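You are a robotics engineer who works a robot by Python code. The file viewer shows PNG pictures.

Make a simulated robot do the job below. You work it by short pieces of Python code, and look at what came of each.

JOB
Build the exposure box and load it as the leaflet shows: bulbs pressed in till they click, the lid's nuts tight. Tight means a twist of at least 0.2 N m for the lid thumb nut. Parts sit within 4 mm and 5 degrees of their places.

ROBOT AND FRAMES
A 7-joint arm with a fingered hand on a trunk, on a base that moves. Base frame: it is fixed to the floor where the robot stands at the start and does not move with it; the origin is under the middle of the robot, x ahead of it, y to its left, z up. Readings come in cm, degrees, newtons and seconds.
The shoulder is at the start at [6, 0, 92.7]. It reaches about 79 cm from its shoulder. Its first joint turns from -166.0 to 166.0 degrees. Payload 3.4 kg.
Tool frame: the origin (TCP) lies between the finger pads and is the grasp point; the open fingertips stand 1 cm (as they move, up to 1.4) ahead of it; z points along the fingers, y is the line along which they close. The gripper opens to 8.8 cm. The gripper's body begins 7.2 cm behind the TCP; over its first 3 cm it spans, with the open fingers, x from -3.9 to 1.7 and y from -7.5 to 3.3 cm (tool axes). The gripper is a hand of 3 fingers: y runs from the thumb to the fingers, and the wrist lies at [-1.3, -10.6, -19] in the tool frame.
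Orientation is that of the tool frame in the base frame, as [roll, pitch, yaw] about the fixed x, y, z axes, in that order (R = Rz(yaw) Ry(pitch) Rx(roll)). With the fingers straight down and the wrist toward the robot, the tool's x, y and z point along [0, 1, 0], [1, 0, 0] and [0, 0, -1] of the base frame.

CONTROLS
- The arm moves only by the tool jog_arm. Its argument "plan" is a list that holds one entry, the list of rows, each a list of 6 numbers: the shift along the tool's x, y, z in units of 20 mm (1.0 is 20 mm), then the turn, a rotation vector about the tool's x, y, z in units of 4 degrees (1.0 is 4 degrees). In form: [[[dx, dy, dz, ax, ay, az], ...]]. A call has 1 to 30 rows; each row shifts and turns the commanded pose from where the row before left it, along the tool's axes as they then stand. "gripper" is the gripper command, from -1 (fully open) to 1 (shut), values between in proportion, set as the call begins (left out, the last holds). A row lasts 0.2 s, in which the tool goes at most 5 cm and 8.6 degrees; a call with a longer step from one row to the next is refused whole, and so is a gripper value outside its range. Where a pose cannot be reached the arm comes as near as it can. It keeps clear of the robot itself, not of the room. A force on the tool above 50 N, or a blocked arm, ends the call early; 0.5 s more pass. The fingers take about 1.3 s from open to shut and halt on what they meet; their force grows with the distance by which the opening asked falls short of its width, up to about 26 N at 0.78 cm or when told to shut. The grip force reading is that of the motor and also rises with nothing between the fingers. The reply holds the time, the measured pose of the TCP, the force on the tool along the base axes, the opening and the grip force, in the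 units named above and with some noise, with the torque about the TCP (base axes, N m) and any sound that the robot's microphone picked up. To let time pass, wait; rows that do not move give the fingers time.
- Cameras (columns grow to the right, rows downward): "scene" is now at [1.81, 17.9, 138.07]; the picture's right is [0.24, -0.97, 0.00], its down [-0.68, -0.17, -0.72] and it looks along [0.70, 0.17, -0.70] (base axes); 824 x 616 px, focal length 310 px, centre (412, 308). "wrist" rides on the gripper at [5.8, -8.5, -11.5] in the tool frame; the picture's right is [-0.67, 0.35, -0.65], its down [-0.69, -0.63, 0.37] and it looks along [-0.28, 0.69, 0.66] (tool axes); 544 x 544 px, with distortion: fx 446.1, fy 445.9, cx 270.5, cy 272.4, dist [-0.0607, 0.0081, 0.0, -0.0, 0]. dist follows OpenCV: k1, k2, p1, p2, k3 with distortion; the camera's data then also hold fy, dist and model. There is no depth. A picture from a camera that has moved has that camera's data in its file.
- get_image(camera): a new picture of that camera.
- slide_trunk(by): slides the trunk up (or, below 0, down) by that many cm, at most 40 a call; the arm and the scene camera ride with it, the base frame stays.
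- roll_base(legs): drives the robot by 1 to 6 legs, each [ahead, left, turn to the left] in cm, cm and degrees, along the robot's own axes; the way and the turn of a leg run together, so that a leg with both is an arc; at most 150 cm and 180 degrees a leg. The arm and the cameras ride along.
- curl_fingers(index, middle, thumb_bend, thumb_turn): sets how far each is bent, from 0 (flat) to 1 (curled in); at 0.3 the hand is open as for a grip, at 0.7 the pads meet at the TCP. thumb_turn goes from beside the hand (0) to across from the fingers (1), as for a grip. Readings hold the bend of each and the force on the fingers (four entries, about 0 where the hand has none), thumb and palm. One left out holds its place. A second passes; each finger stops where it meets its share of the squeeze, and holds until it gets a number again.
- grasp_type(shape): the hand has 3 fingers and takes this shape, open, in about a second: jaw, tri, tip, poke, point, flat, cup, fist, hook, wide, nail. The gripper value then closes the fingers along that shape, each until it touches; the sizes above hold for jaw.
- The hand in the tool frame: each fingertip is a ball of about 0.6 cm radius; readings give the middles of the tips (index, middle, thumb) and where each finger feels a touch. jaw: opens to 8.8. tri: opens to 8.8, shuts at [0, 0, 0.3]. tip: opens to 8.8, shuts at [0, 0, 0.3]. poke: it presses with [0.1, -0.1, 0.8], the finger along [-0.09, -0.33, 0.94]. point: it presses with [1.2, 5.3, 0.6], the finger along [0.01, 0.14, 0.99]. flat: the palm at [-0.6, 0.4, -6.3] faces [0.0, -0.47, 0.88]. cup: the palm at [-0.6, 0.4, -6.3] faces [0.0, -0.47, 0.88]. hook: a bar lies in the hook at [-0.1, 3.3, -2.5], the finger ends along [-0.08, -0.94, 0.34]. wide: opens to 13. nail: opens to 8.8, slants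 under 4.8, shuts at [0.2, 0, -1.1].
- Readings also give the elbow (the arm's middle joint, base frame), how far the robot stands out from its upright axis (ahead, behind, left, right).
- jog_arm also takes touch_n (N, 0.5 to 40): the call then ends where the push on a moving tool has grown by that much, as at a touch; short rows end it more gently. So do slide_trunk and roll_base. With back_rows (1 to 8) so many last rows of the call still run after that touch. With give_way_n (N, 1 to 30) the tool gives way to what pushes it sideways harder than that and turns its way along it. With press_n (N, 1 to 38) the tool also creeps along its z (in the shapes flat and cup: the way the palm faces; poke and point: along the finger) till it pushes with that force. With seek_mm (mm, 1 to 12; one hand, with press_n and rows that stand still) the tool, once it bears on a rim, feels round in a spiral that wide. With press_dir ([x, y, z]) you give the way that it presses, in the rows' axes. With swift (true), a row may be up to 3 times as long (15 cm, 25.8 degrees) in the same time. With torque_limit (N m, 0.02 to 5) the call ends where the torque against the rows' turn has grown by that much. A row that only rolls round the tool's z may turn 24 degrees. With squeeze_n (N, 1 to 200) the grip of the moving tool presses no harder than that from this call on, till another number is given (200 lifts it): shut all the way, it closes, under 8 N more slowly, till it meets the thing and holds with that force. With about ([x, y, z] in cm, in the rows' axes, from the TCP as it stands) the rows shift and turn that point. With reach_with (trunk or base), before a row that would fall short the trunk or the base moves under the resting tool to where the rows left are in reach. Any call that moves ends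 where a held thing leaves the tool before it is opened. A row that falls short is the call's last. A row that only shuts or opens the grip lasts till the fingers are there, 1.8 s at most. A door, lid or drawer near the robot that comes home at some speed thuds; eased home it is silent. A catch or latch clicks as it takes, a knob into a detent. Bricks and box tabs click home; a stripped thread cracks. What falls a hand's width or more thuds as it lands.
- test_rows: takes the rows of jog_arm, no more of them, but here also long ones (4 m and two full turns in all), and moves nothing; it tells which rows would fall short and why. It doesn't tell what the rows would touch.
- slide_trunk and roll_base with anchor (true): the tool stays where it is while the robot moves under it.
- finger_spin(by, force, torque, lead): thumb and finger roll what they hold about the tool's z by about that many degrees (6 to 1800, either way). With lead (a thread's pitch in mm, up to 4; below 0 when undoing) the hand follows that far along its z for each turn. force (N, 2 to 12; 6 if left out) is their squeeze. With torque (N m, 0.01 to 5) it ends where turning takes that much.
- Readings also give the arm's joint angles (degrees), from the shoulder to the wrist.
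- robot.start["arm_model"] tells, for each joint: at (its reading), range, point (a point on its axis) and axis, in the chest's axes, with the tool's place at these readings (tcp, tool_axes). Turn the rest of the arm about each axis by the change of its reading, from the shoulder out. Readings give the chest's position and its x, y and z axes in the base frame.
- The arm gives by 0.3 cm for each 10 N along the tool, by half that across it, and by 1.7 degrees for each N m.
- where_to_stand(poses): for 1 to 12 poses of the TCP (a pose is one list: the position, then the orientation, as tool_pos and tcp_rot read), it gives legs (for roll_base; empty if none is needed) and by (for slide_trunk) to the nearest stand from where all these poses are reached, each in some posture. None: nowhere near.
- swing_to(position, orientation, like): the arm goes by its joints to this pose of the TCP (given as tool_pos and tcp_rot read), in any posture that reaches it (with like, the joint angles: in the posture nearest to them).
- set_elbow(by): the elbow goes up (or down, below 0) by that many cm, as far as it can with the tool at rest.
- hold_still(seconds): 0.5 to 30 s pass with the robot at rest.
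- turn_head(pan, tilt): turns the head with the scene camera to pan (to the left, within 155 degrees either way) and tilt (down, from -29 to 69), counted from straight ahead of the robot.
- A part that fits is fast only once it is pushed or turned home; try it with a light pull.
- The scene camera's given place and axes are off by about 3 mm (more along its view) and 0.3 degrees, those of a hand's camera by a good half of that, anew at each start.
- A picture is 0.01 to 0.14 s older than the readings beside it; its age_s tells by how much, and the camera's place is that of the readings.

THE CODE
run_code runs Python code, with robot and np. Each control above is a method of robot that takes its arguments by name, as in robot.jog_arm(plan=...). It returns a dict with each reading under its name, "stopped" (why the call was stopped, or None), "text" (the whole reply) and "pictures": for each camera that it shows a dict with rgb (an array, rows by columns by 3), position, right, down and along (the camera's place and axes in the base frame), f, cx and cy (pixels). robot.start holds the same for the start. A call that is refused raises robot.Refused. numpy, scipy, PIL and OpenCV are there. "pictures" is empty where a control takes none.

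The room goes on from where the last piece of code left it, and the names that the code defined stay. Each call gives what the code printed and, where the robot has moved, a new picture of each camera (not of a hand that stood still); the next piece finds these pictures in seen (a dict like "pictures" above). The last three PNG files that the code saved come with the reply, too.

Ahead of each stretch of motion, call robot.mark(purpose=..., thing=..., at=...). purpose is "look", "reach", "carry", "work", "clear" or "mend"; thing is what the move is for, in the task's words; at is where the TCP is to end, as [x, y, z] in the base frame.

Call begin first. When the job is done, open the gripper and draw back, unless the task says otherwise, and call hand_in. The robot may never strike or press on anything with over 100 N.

Request:
begin()

```text
The code runs in /workdir/runs/start0.
time: 0.0
tool_pos: [9.75, 39.34, 112.08]
tcp_rot: [179.9, 0.1, 90.0]
contact_force: [0.5, 0.2, 0.6]
ft_torque: [0.03, 0.02, -0.01]
grip_width: 8.76
gripper_force: 0.1
shape: jaw
bend: [0.3, 0.3, 0.3, 0.97]
finger forces: [0.0, 0.0, 0.0, 0.0, 0.0, 0.0]
fingertips: [[0.52, 4.83, 0.2], [-0.9, 5.0, 0.27], [0.05, -5.0, 0.12]]
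joint angles: [-90.0, 17.1, 15.1, 52.0, -44.9, 114.5, 86.5]
elbow: [5.04, 10.59, 116.6]
trunk travel left (down, up): [-40.0, 19.0]
robot x, y, heading: [-0.3, 0.01, 0.2]
stands out: [24.5, 24.5, 47.0, 23.6]
chest position: [-0.12, 0.15, 92.62]
chest axes: [[1.0, 0.0, 0.001], [0.0, 1.0, -0.0012], [-0.001, 0.0012, 1.0]]
head pan, tilt: [13.7, 44.3]
at 0 s; pictures: scene, wrist
```

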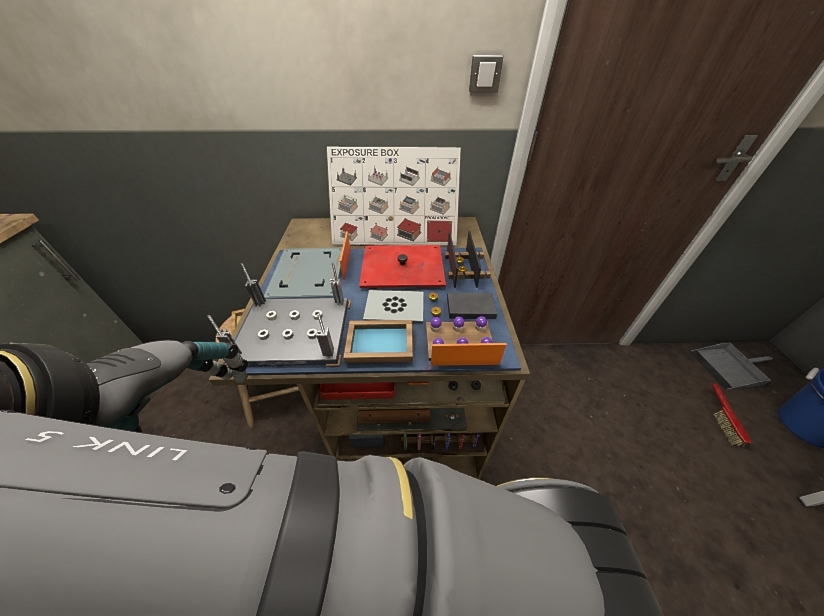

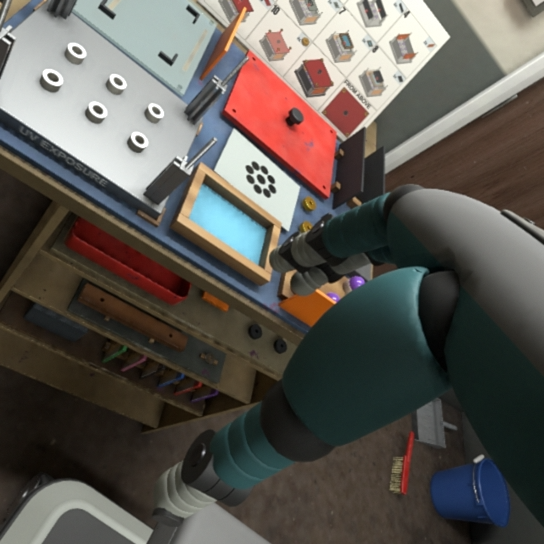

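```python
from PIL import Image
import cv2, os
print(robot.start.keys())
print(robot.start['arm_model'])
for k,v in robot.start['pictures'].items():
    print(k,{a:b for a,b in v.items() if a!='rgb'})
def crop(pic,box,scale,name):
    im=Image.fromarray(pic['rgb'] if isinstance(pic,dict) else pic).crop(box)
    im=im.resize((int(im.width*scale),int(im.height*scale)),Image.LANCZOS); im.save(name)
s0=robot.start['pictures']['scene']; w0=robot.start['pictures']['wrist']
crop(s0,(320,140,470,250),8,'a.png')
crop(s0,(210,210,540,390),4.5,'b.png')
crop(w0,(0,0,460,360),3,'c.png')
print(os.getcwd(), os.listdir('.'))
```

```text
dict_keys(['stopped', 'text', 'time', 'tool_pos', 'tcp_rot', 'contact_force', 'ft_torque', 'grip_width', 'gripper_force', 'shape', 'bend', 'finger forces', 'fingertips', 'joint angles', 'elbow', 'trunk travel left (down, up)', 'robot x, y, heading', 'stands out', 'chest position', 'chest axes', 'head pan, tilt', 'pictures', 'arm_model'])
{'at': [-89.96, 17.06, 15.13, 51.99, -44.91, 114.54, 86.45], 'range': [[-164.0, 164.0], [-84.0, 118.0], [-147.0, 147.0], [2.0, 147.0], [-164.0, 164.0], [-115.0, 115.0], [-172.0, 172.0]], 'point': [[6.08, -0.09, -15.32], [6.09, -0.11, 0.03], [6.1, 2.17, 7.5], [5.23, 10.66, 23.97], [3.75, 18.52, 30.79], [-0.57, 37.69, 38.53], [3.63, 37.7, 32.94]], 'axis': [[-0.001, 0.0012, -1.0], [-1.0, 0.0008, 0.001], [0.0011, 0.2922, 0.9563], [-0.9655, -0.2488, 0.0772], [-0.2045, 0.9075, 0.3668], [-0.7977, 0.0627, -0.5998], [0.601, 0.0009, -0.7992]], 'slides': [False, False, False, False, False, False, False], 'tcp': [10.0, 38.98, 19.55], 'tool_axes': [[0.0001, 1.0, 0.0012], [1.0, -0.0001, -0.001], [-0.001, 0.0012, -1.0]]}
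scene {'position': array([  1.81,  17.9 , 138.07]), 'right': array([ 0.2372, -0.9715,  0.0014]), 'down': array([-0.6781, -0.1666, -0.7158]), 'along': array([ 0.6956,  0.1689, -0.6983]), 'f': 310.5, 'cx': 412.0, 'cy': 308.0, 'age_s': 0.045}
wrist {'position': array([  1.26,  44.96, 123.64]), 'right': array([ 0.3481, -0.6687,  0.657 ]), 'down': array([-0.6293, -0.6861, -0.3649]), 'along': array([ 0.6949, -0.2865, -0.6596]), 'f': 446.1, 'cx': 270.5, 'cy': 272.4, 'fy': 445.9, 'dist': array([-0.0607,  0.0081,  0.    , -0.    ,  0.    ]), 'model': 'radial', 'age_s': 0.022}
/workdir/runs/start0 ['now.json', '.link', '.new', 'a.png', '.mark', 'c.png', '.shown', 'printed.txt', 'pics', 'b.png']
at 0 s; pictures: a.png, b.png, c.png
```

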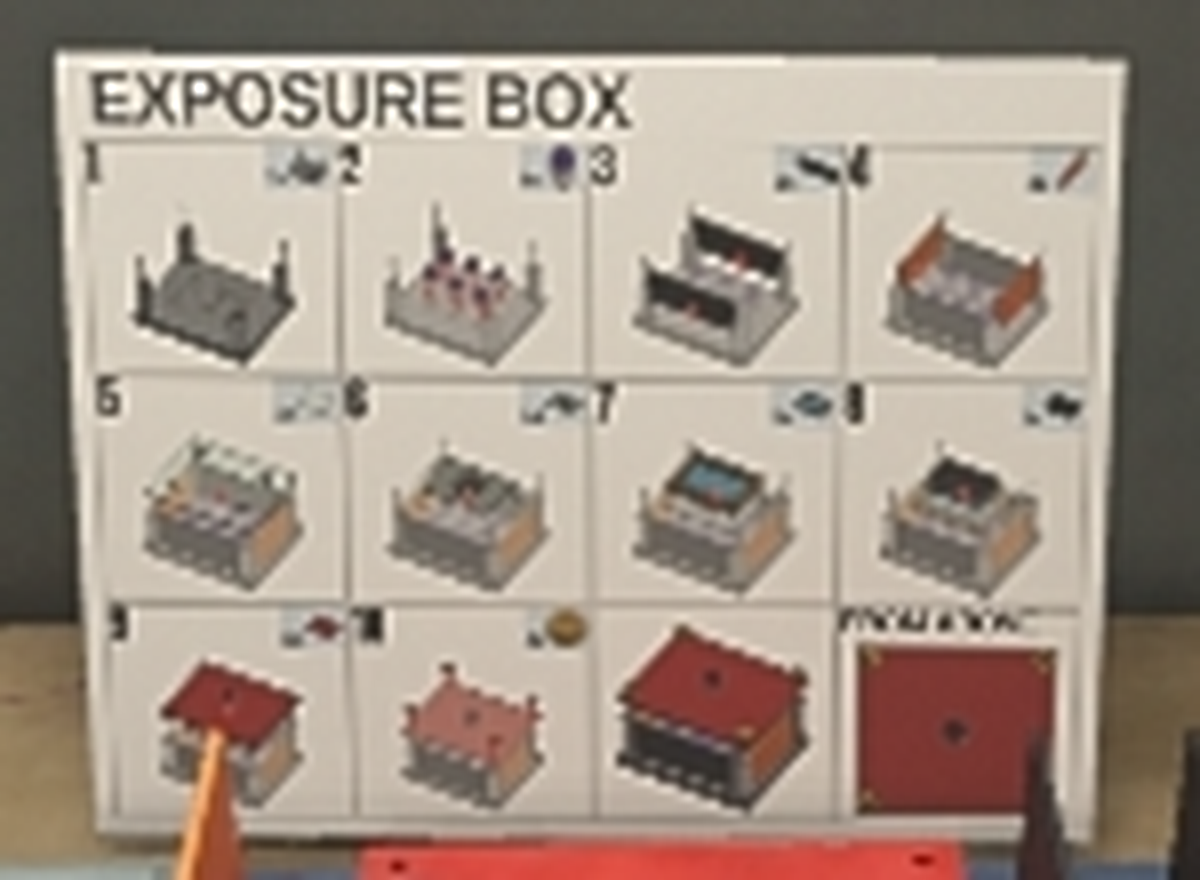

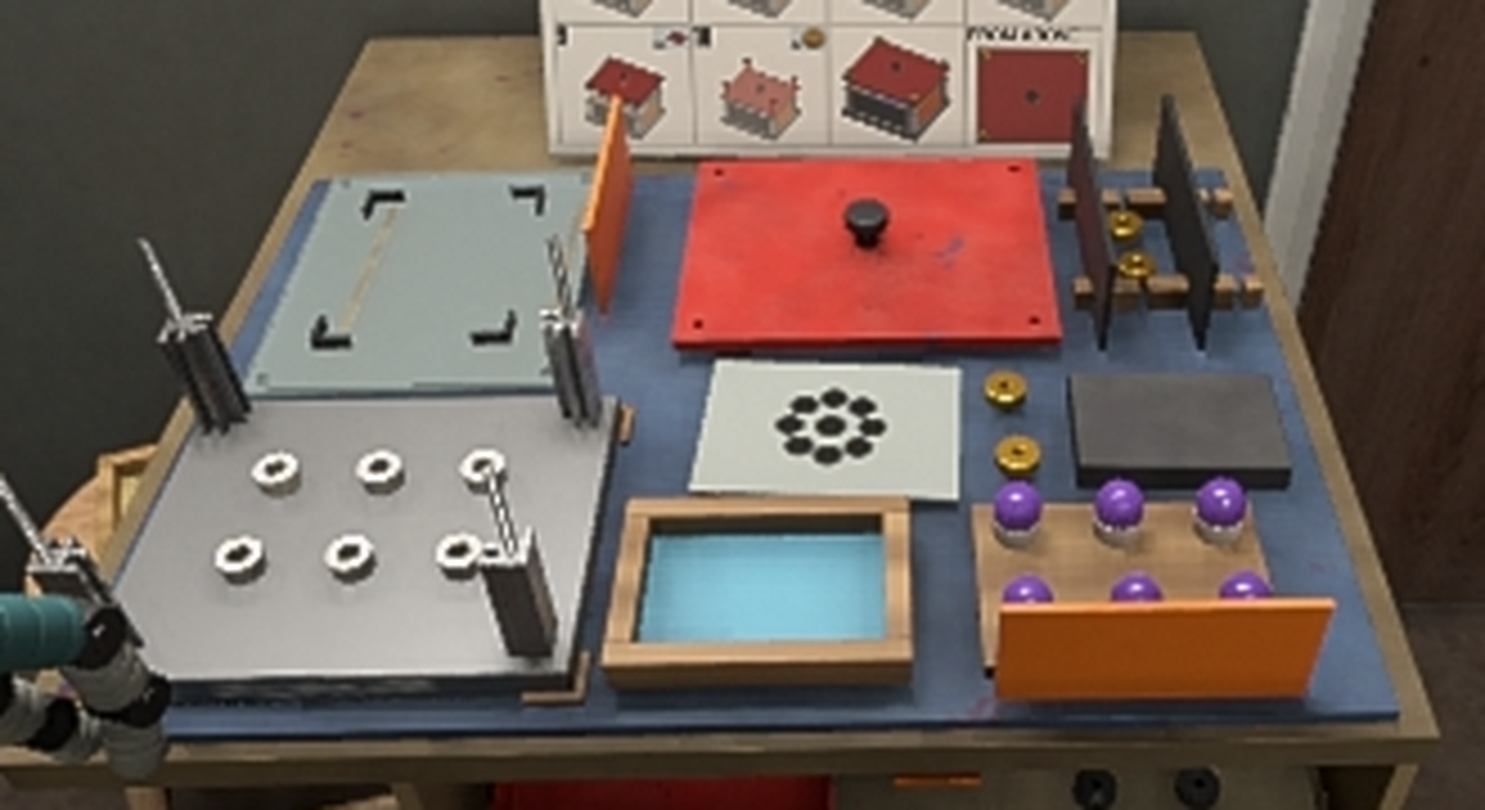

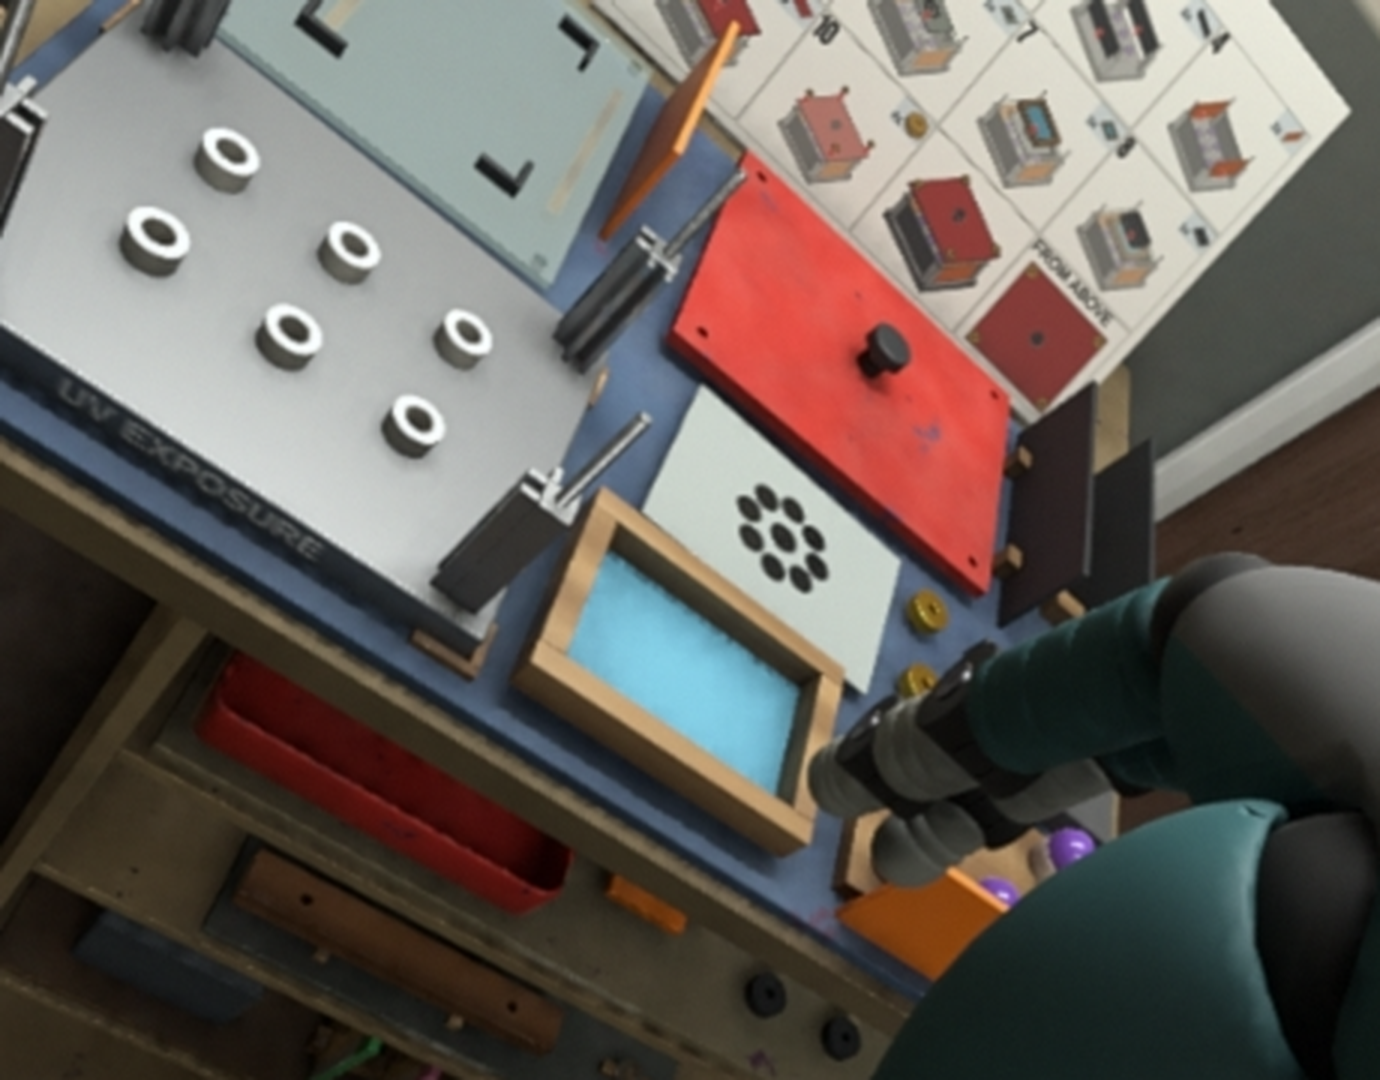

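```python
from scipy.spatial.transform import Rotation as Rot
np.set_printoptions(precision=2,suppress=True,linewidth=160)
def ray(p,u,v):
    if 'dist' in p:
        K=np.array([[p['f'],0,p['cx']],[0,p.get('fy',p['f']),p['cy']],[0,0,1]])
        x,y=cv2.undistortPoints(np.array([[[u,v]]],float),K,np.array(p['dist'],float))[0,0]
    else:
        x,y=(u-p['cx'])/p['f'],(v-p['cy'])/p['f']
    d=np.array(p['along'])+x*np.array(p['right'])+y*np.array(p['down'])
    return np.array(p['position'],float),d/np.linalg.norm(d)
def proj(p,X):
    X=np.atleast_2d(np.array(X,float))-p['position']
    z=X@p['along']; x=X@p['right']/z; y=X@p['down']/z
    if 'dist' in p:
        r2=x*x+y*y; k=1+p['dist'][0]*r2+p['dist'][1]*r2*r2
        x=x*k;y=y*k
    return np.stack([p['cx']+p['f']*x,p['cy']+p.get('fy',p['f'])*y],-1).squeeze()
def onz(p,u,v,z):
    o,d=ray(p,u,v); return o+d*(z-o[2])/d[2]
def tri(obs):
    A=np.zeros((3,3));b=np.zeros(3);rs=[]
    for p,u,v in obs:
        o,d=ray(p,u,v); M=np.eye(3)-np.outer(d,d);A+=M;b+=M@o;rs.append((o,M))
    X=np.linalg.solve(A,b)
    return X,np.array([np.linalg.norm(M@(X-o)) for o,M in rs])
S=lambda x,y:(s0,210+x/4.5-.5,210+y/4.5-.5)
W=lambda x,y:(w0,x/3-.5,y/3-.5)
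for n,a,b in [('sock BL',(275,466),(228,154)),('sock FL',(239,553),(155,232)),('sock FM',(349,552),(290,329)),('sock FR',(459,550),(415,418)),('sockBR',(483,463),(465,332)),('knob',(866,212),(887,346)),('lidholeFL',(698,323),(702,332)),('lidholeFR',(1034,320),(972,562)),('lidholeBL',(719,172),(762,177)),('lidholeBR',(1014,168),(994,395)),('film c',(830,425),(783,538)),('rod FR',(490,470),(645,417)),('rod BR',(553,238),(742,173)),('nut',(1005,385),(930,608)),('frame FL',(603,650),(530,652)),('frame BL',(628,499),(603,490)),('film BL',(716,361),(703,386))]:
    print(n,*tri([S(*a),W(*b)]))
```

```text
sock BL [44.98 63.48 84.71] [0.11 0.11]
sock FL [39.15 61.96 84.64] [0.03 0.03]
sock FM [40.59 56.65 84.6 ] [0. 0.]
sock FR [42.12 51.35 84.54] [0.02 0.02]
sockBR [48.11 52.95 84.52] [0.03 0.03]
knob [75.04 38.74 84.94] [0.06 0.06]
lidholeFL [63.57 46.43 83.28] [0.01 0.01]
lidholeFR [68.99 26.43 83.2 ] [0.07 0.07]
lidholeBL [79.71 50.75 83.28] [0.05 0.05]
lidholeBR [85.38 30.78 83.12] [0.05 0.05]
film c [57.42 36.23 82.64] [0.04 0.04]
rod FR [38.14 45.16 95.83] [0.08 0.08]
rod BR [54.28 49.53 95.75] [0.08 0.08]
nut [63.27 27.12 82.62] [0.07 0.07]
frame FL [38.14 41.9  84.07] [0.1 0.1]
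frame BL [47.41 44.3  84.61] [0.02 0.02]
film BL [61.03 44.42 82.77] [0.03 0.03]
at 0 s; pictures: none, as the robot has not moved
```

```python
def avg(cam,n=8):
    ps=[robot.get_image(camera=cam)['pictures'][cam] for i in range(n)]
    p=dict(ps[-1]); p['rgb']=np.mean([q['rgb'].astype(float) for q in ps],0).round().astype(np.uint8)
    for k in ['position','right','down','along']:
        p[k]=np.mean([q[k] for q in ps],0)
    p['spread']=np.std([q['position'] for q in ps],0)
    return p
sA=avg('scene'); wA=avg('wrist')
print(sA['spread'],wA['spread'],sA['position'],wA['position'])
TH=np.radians(15.1)
U=np.array([np.cos(TH),np.sin(TH),0]);V=np.array([-np.sin(TH),np.cos(TH),0]);Z=np.array([0,0,1.])
def T2B(u,v,z): return u*U+v*V+z*Z
def B2T(X): X=np.array(X,float); return np.stack([X@U,X@V,X[...,2]],-1)
def ortho(p,z,ur,vr,ppc,name=None,grid=5):
    us=np.arange(ur[1],ur[0],-1/ppc); vs=np.arange(vr[1],vr[0],-1/ppc)
    uu,vv=np.meshgrid(us,vs,indexing='ij')
    X=uu[...,None]*U+vv[...,None]*V+z*Z
    px=proj(p,X.reshape(-1,3)).reshape(uu.shape+(2,)).astype(np.float32)
    im=cv2.remap(p['rgb'],px[...,0],px[...,1],cv2.INTER_CUBIC)
    if grid:
        for u in np.arange(np.ceil(ur[0]/grid)*grid,ur[1],grid):
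            r=int(round((ur[1]-u)*ppc)); cv2.line(im,(0,r),(12,r),(255,255,0),1); cv2.putText(im,'%g'%u,(14,r+4),0,.45,(255,255,0),1)
            for v in np.arange(np.ceil(vr[0]/grid)*grid,vr[1],grid):
                c=int(round((vr[1]-v)*ppc)); cv2.drawMarker(im,(c,r),(0,255,0),cv2.MARKER_CROSS,5,1)
        for v in np.arange(np.ceil(vr[0]/grid)*grid,vr[1],grid):
            c=int(round((vr[1]-v)*ppc)); cv2.line(im,(c,0),(c,12),(255,255,0),1); cv2.putText(im,'%g'%v,(c-10,26),0,.45,(255,255,0),1)
    if name: Image.fromarray(im).save(name)
    return im
ortho(sA,82.2,(35,105),(-15,65),15,'a.png')
crop(wA,(180,0,470,150),5,'b.png')
crop(sA,(320,140,470,250),8,'c.png')
```

```text
[0. 0. 0.] [0. 0. 0.] [  1.81  17.9  138.07] [  1.26  44.96 123.64]
at 0 s; pictures: a.png, b.png, c.png
```

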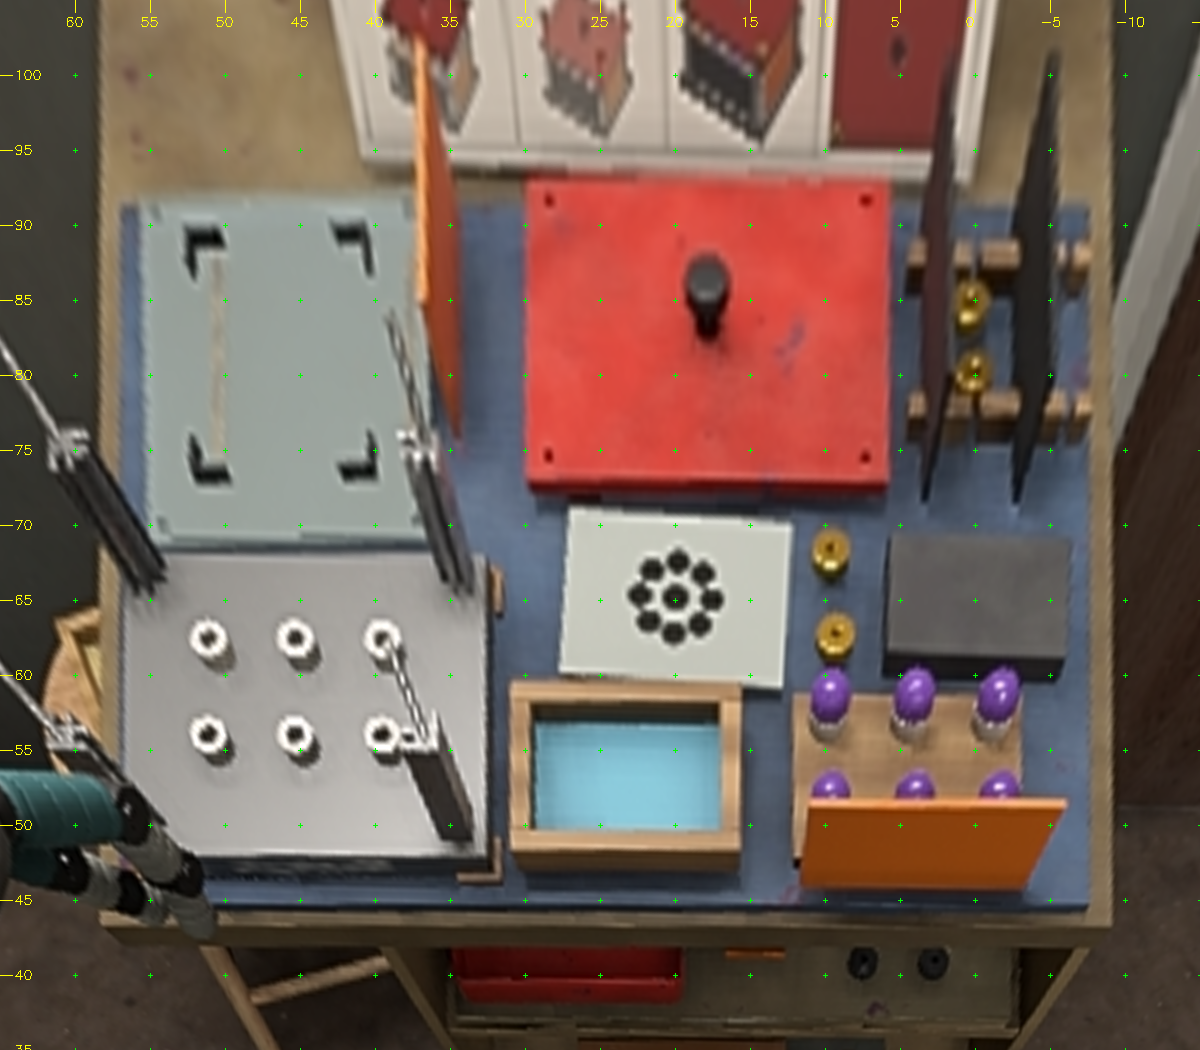

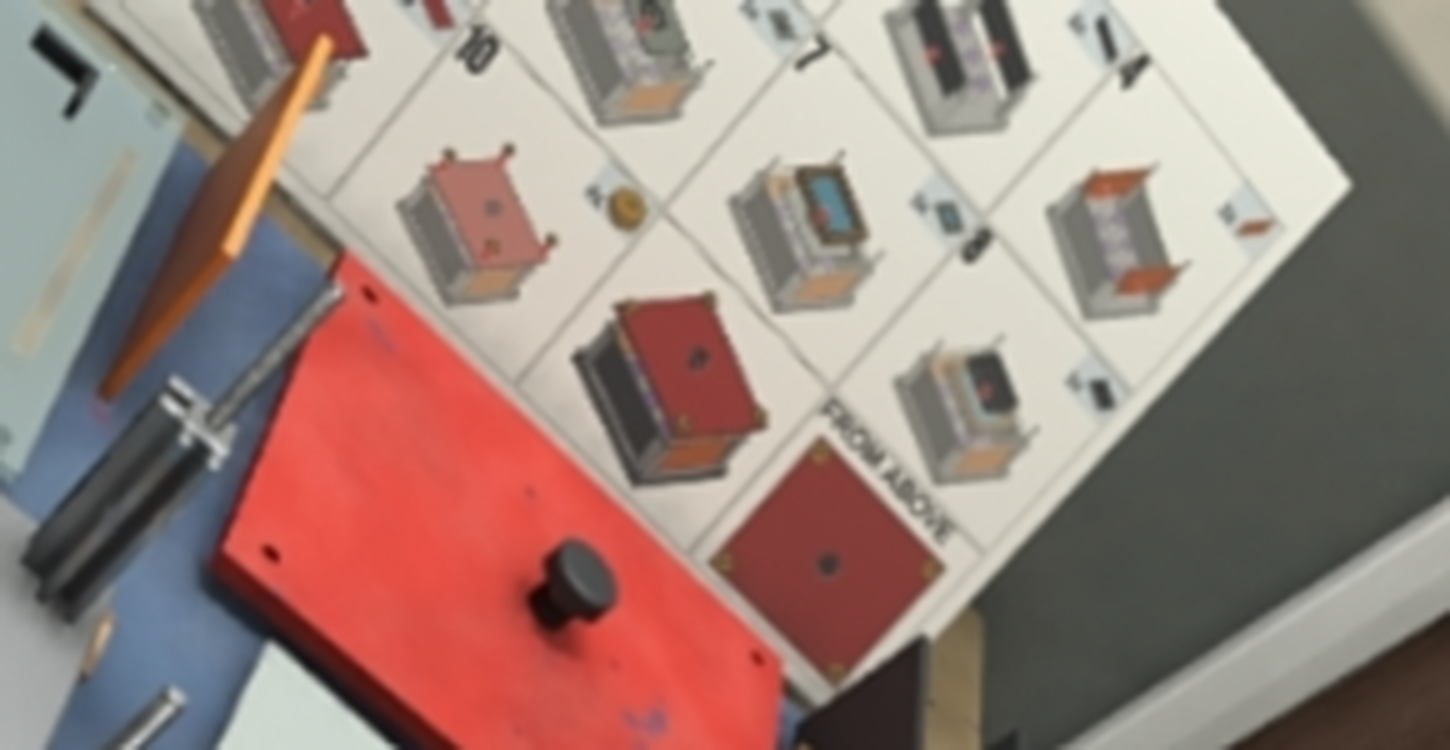

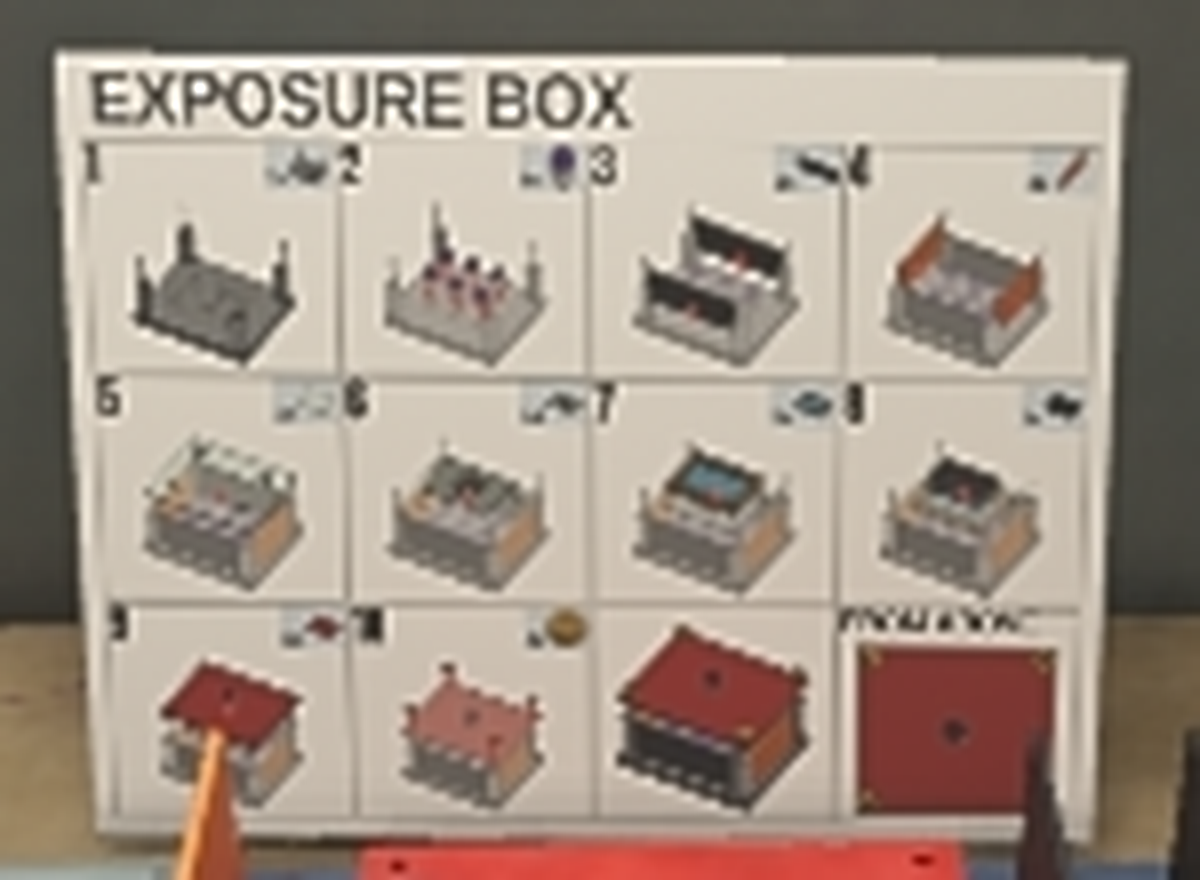

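```python
AM=robot.start['arm_model']
Q0=np.array(AM['at']);PT=np.array(AM['point']);AX=np.array(AM['axis']);AX/=np.linalg.norm(AX,axis=1)[:,None]
RNG=np.array(AM['range'])
def fk(q,pts=False):
    R=np.eye(3);t=np.zeros(3);P=[];A=[]
    for i in range(7):
        P.append(R@PT[i]+t);A.append(R@AX[i])
        Ri=Rot.from_rotvec(AX[i]*np.radians(q[i]-Q0[i])).as_matrix()
        t=R@(PT[i]-Ri@PT[i])+t;R=R@Ri
    p=R@np.array(AM['tcp'])+t;Rt=R@np.array(AM['tool_axes']).T
    return (p,Rt,np.array(P),np.array(A)) if pts else (p,Rt)
p,Rt,P,A=fk(np.zeros(7),True);print(p,Rt,P,A,sep='\n')
for uv in [(487,470),(525,378),(330,458),(297,386),(316,407),(510,405),(325,433),(497,433)]:
    print(uv,[B2T(onz(sA,*uv,z)) for z in (0,20,40,60,80)])
crop(sA,(180,340,580,520),3.5,'a.png')
print([x for x in dir(robot) if not x.startswith('_')])
```

```text
[ 9.13  1.07 78.65]
[[ 0.  -0.8  0.6]
 [ 1.  -0.  -0. ]
 [ 0.   0.6  0.8]]
[[  6.08  -0.09 -15.32]
 [  6.09  -0.1    0.03]
 [  6.1   -0.11   7.84]
 [  9.54  -0.14  26.07]
 [  6.13  -0.15  36.01]
 [  6.15  -0.17  57.13]
 [  6.16  -0.17  64.12]]
[[-0.  0. -1.]
 [ 0.  1.  0.]
 [ 0. -0.  1.]
 [ 0.  1.  0.]
 [ 0. -0.  1.]
 [ 0.  1.  0.]
 [ 0. -0.  1.]]
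(487, 470) [array([ 50.94, -15.58,   0.  ]), array([ 44.49, -10.89,  20.  ]), array([38.04, -6.2 , 40.  ]), array([31.59, -1.51, 60.  ]), array([25.14,  3.19, 80.  ])]
(525, 378) [array([ 94.71, -44.  ,   0.  ]), array([ 81.92, -35.19,  20.  ]), array([ 69.13, -26.38,  40.  ]), array([ 56.34, -17.58,  60.  ]), array([43.55, -8.77, 80.  ])]
(330, 458) [array([57.26, 50.32,  0.  ]), array([49.9 , 45.47, 20.  ]), array([42.53, 40.61, 40.  ]), array([35.17, 35.76, 60.  ]), array([27.8 , 30.91, 80.  ])]
(297, 386) [array([92.7 , 72.77,  0.  ]), array([80.2 , 64.66, 20.  ]), array([67.7 , 56.56, 40.  ]), array([55.2 , 48.45, 60.  ]), array([42.7 , 40.35, 80.  ])]
(316, 407) [array([80.95, 60.9 ,  0.  ]), array([70.15, 54.51, 20.  ]), array([59.36, 48.13, 40.  ]), array([48.56, 41.74, 60.  ]), array([37.76, 35.35, 80.  ])]
(510, 405) [array([ 79.82, -32.45,   0.  ]), array([ 69.18, -25.31,  20.  ]), array([ 58.55, -18.18,  40.  ]), array([ 47.92, -11.04,  60.  ]), array([37.28, -3.91, 80.  ])]
(325, 433) [array([68.15, 54.35,  0.  ]), array([59.21, 48.92, 20.  ]), array([50.26, 43.48, 40.  ]), array([41.32, 38.04, 60.  ]), array([32.38, 32.6 , 80.  ])]
(497, 433) [array([ 66.33, -23.16,   0.  ]), array([ 57.65, -17.37,  20.  ]), array([ 48.97, -11.58,  40.  ]), array([40.29, -5.79, 60.  ]), array([31.61, -0.  , 80.  ])]
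['Refused', 'start']
at 0 s; pictures: a.png
```

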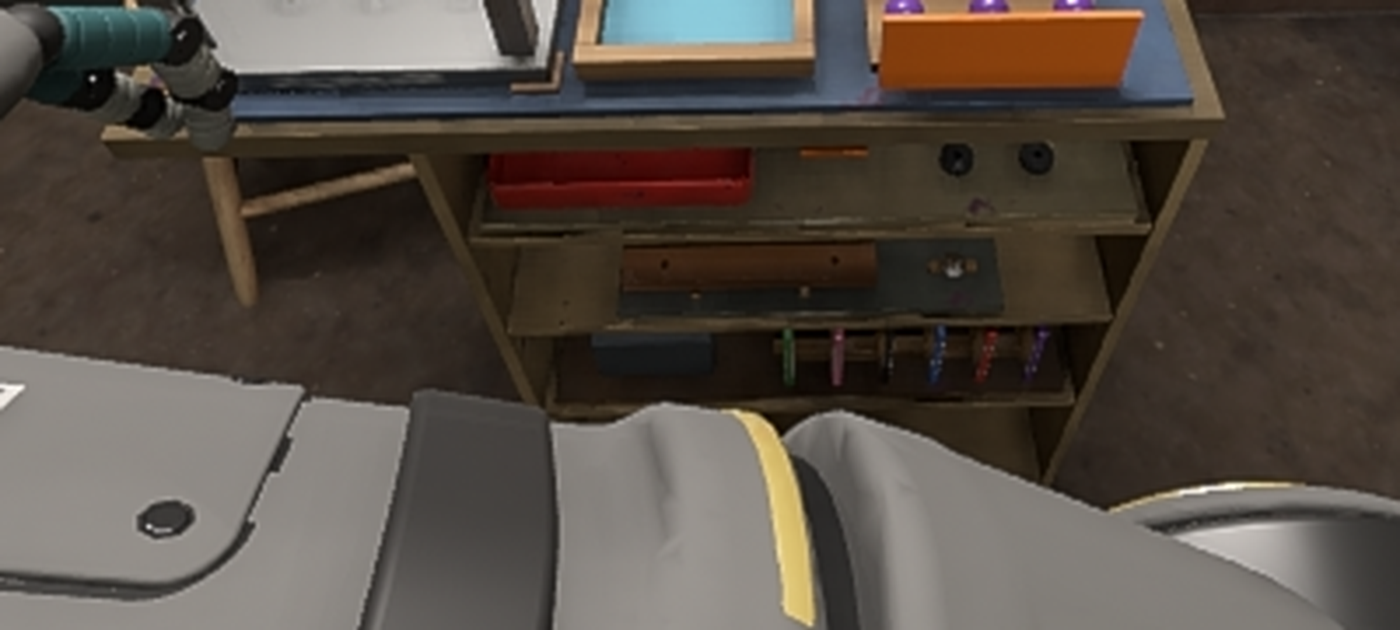

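```python
def leg_to(cur,goal):
    x,y,h=cur;gx,gy,gh=goal;dth=np.radians(gh-h);a=np.radians(h)+dth/2
    d=np.array([gx-x,gy-y]);Rm=np.array([[np.cos(a),np.sin(a)],[-np.sin(a),np.cos(a)]])
    l=Rm@d/np.sinc(dth/2/np.pi)
    return [float(l[0]),float(l[1]),float(gh-h)]
g=T2B(16.0,21.5,0)
leg=leg_to(robot.start['robot x, y, heading'],(g[0],g[1],15.1));print(leg)
robot.mark(purpose='reach',thing='parts of the exposure box on the table',at=[round(float(x),1) for x in T2B(16+10.2,21.5+39.3,112)])
r=robot.roll_base(legs=[leg]);print(r['text'])
robot.mark(purpose='look',thing='leaflet and parts',at=r['tool_pos'])
r=robot.turn_head(pan=-15,tilt=46);print(r['text'])
```

```text
[13.410980689561452, 23.40914050153089, 14.9]
time: 2.2
tool_pos: [9.75, 65.53, 112.09]
tcp_rot: [180.0, 0.1, 104.9]
contact_force: [-0.1, 0.1, 0.2]
ft_torque: [-0.01, 0.01, -0.01]
grip_width: 8.77
gripper_force: 0.1
shape: jaw
bend: [0.3, 0.3, 0.3, 0.97]
finger forces: [0.0, 0.0, 0.1, 0.0, 0.0, 0.1]
fingertips: [[0.52, 4.83, 0.2], [-0.9, 5.0, 0.27], [0.05, -5.0, 0.12]]
joint angles: [-90.0, 17.1, 15.1, 52.0, -45.0, 114.6, 86.4]
elbow: [12.8, 36.94, 116.62]
trunk travel left (down, up): [-40.0, 19.0]
robot x, y, heading: [10.29, 25.2, 14.8]
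stands out: [26.5, 27.6, 47.0, 27.4]
chest position: [10.29, 25.27, 92.71]
chest axes: [[0.9664, 0.257, 0.0009], [-0.257, 0.9664, -0.0013], [-0.0012, 0.001, 1.0]]
head pan, tilt: [13.7, 44.3]
time: 3.5
tool_pos: [9.74, 65.53, 112.08]
tcp_rot: [180.0, 0.1, 104.9]
contact_force: [-0.3, 0.6, -0.9]
ft_torque: [0.0, -0.01, -0.05]
grip_width: 8.77
gripper_force: 0.1
shape: jaw
bend: [0.3, 0.3, 0.3, 0.97]
finger forces: [0.0, 0.0, 0.1, 0.0, 0.1, 0.1]
fingertips: [[0.52, 4.83, 0.2], [-0.9, 5.0, 0.27], [0.05, -5.0, 0.12]]
joint angles: [-90.0, 17.1, 15.1, 51.9, -45.0, 114.6, 86.4]
elbow: [12.8, 36.94, 116.62]
trunk travel left (down, up): [-40.0, 19.0]
robot x, y, heading: [10.29, 25.18, 14.8]
stands out: [26.5, 27.6, 47.0, 27.4]
chest position: [10.28, 25.24, 92.71]
chest axes: [[0.9664, 0.2569, 0.001], [-0.2569, 0.9664, -0.0012], [-0.0012, 0.0009, 1.0]]
head pan, tilt: [-14.9, 46.0]
at 4 s; pictures: scene, wrist
```

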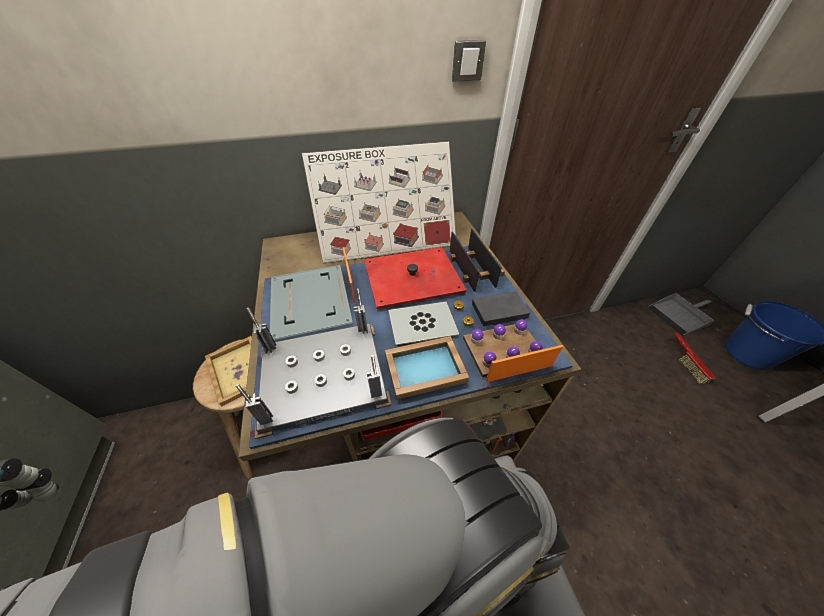

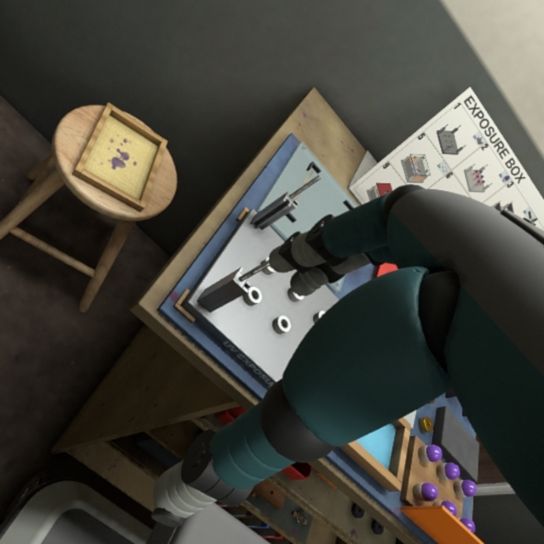

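```python
sB=avg('scene'); wB=avg('wrist')
print(B2T(sB['position']),B2T(wB['position']))
crop(sB,(298,135,462,270),8,'a.png')
crop(sB,(230,240,410,450),6,'b.png')
crop(sB,(370,220,580,410),6.5,'c.png')
```

```text
[ 18.21  35.44 137.83] [ 17.83  66.63 123.53]
at 4 s; pictures: a.png, b.png, c.png
```

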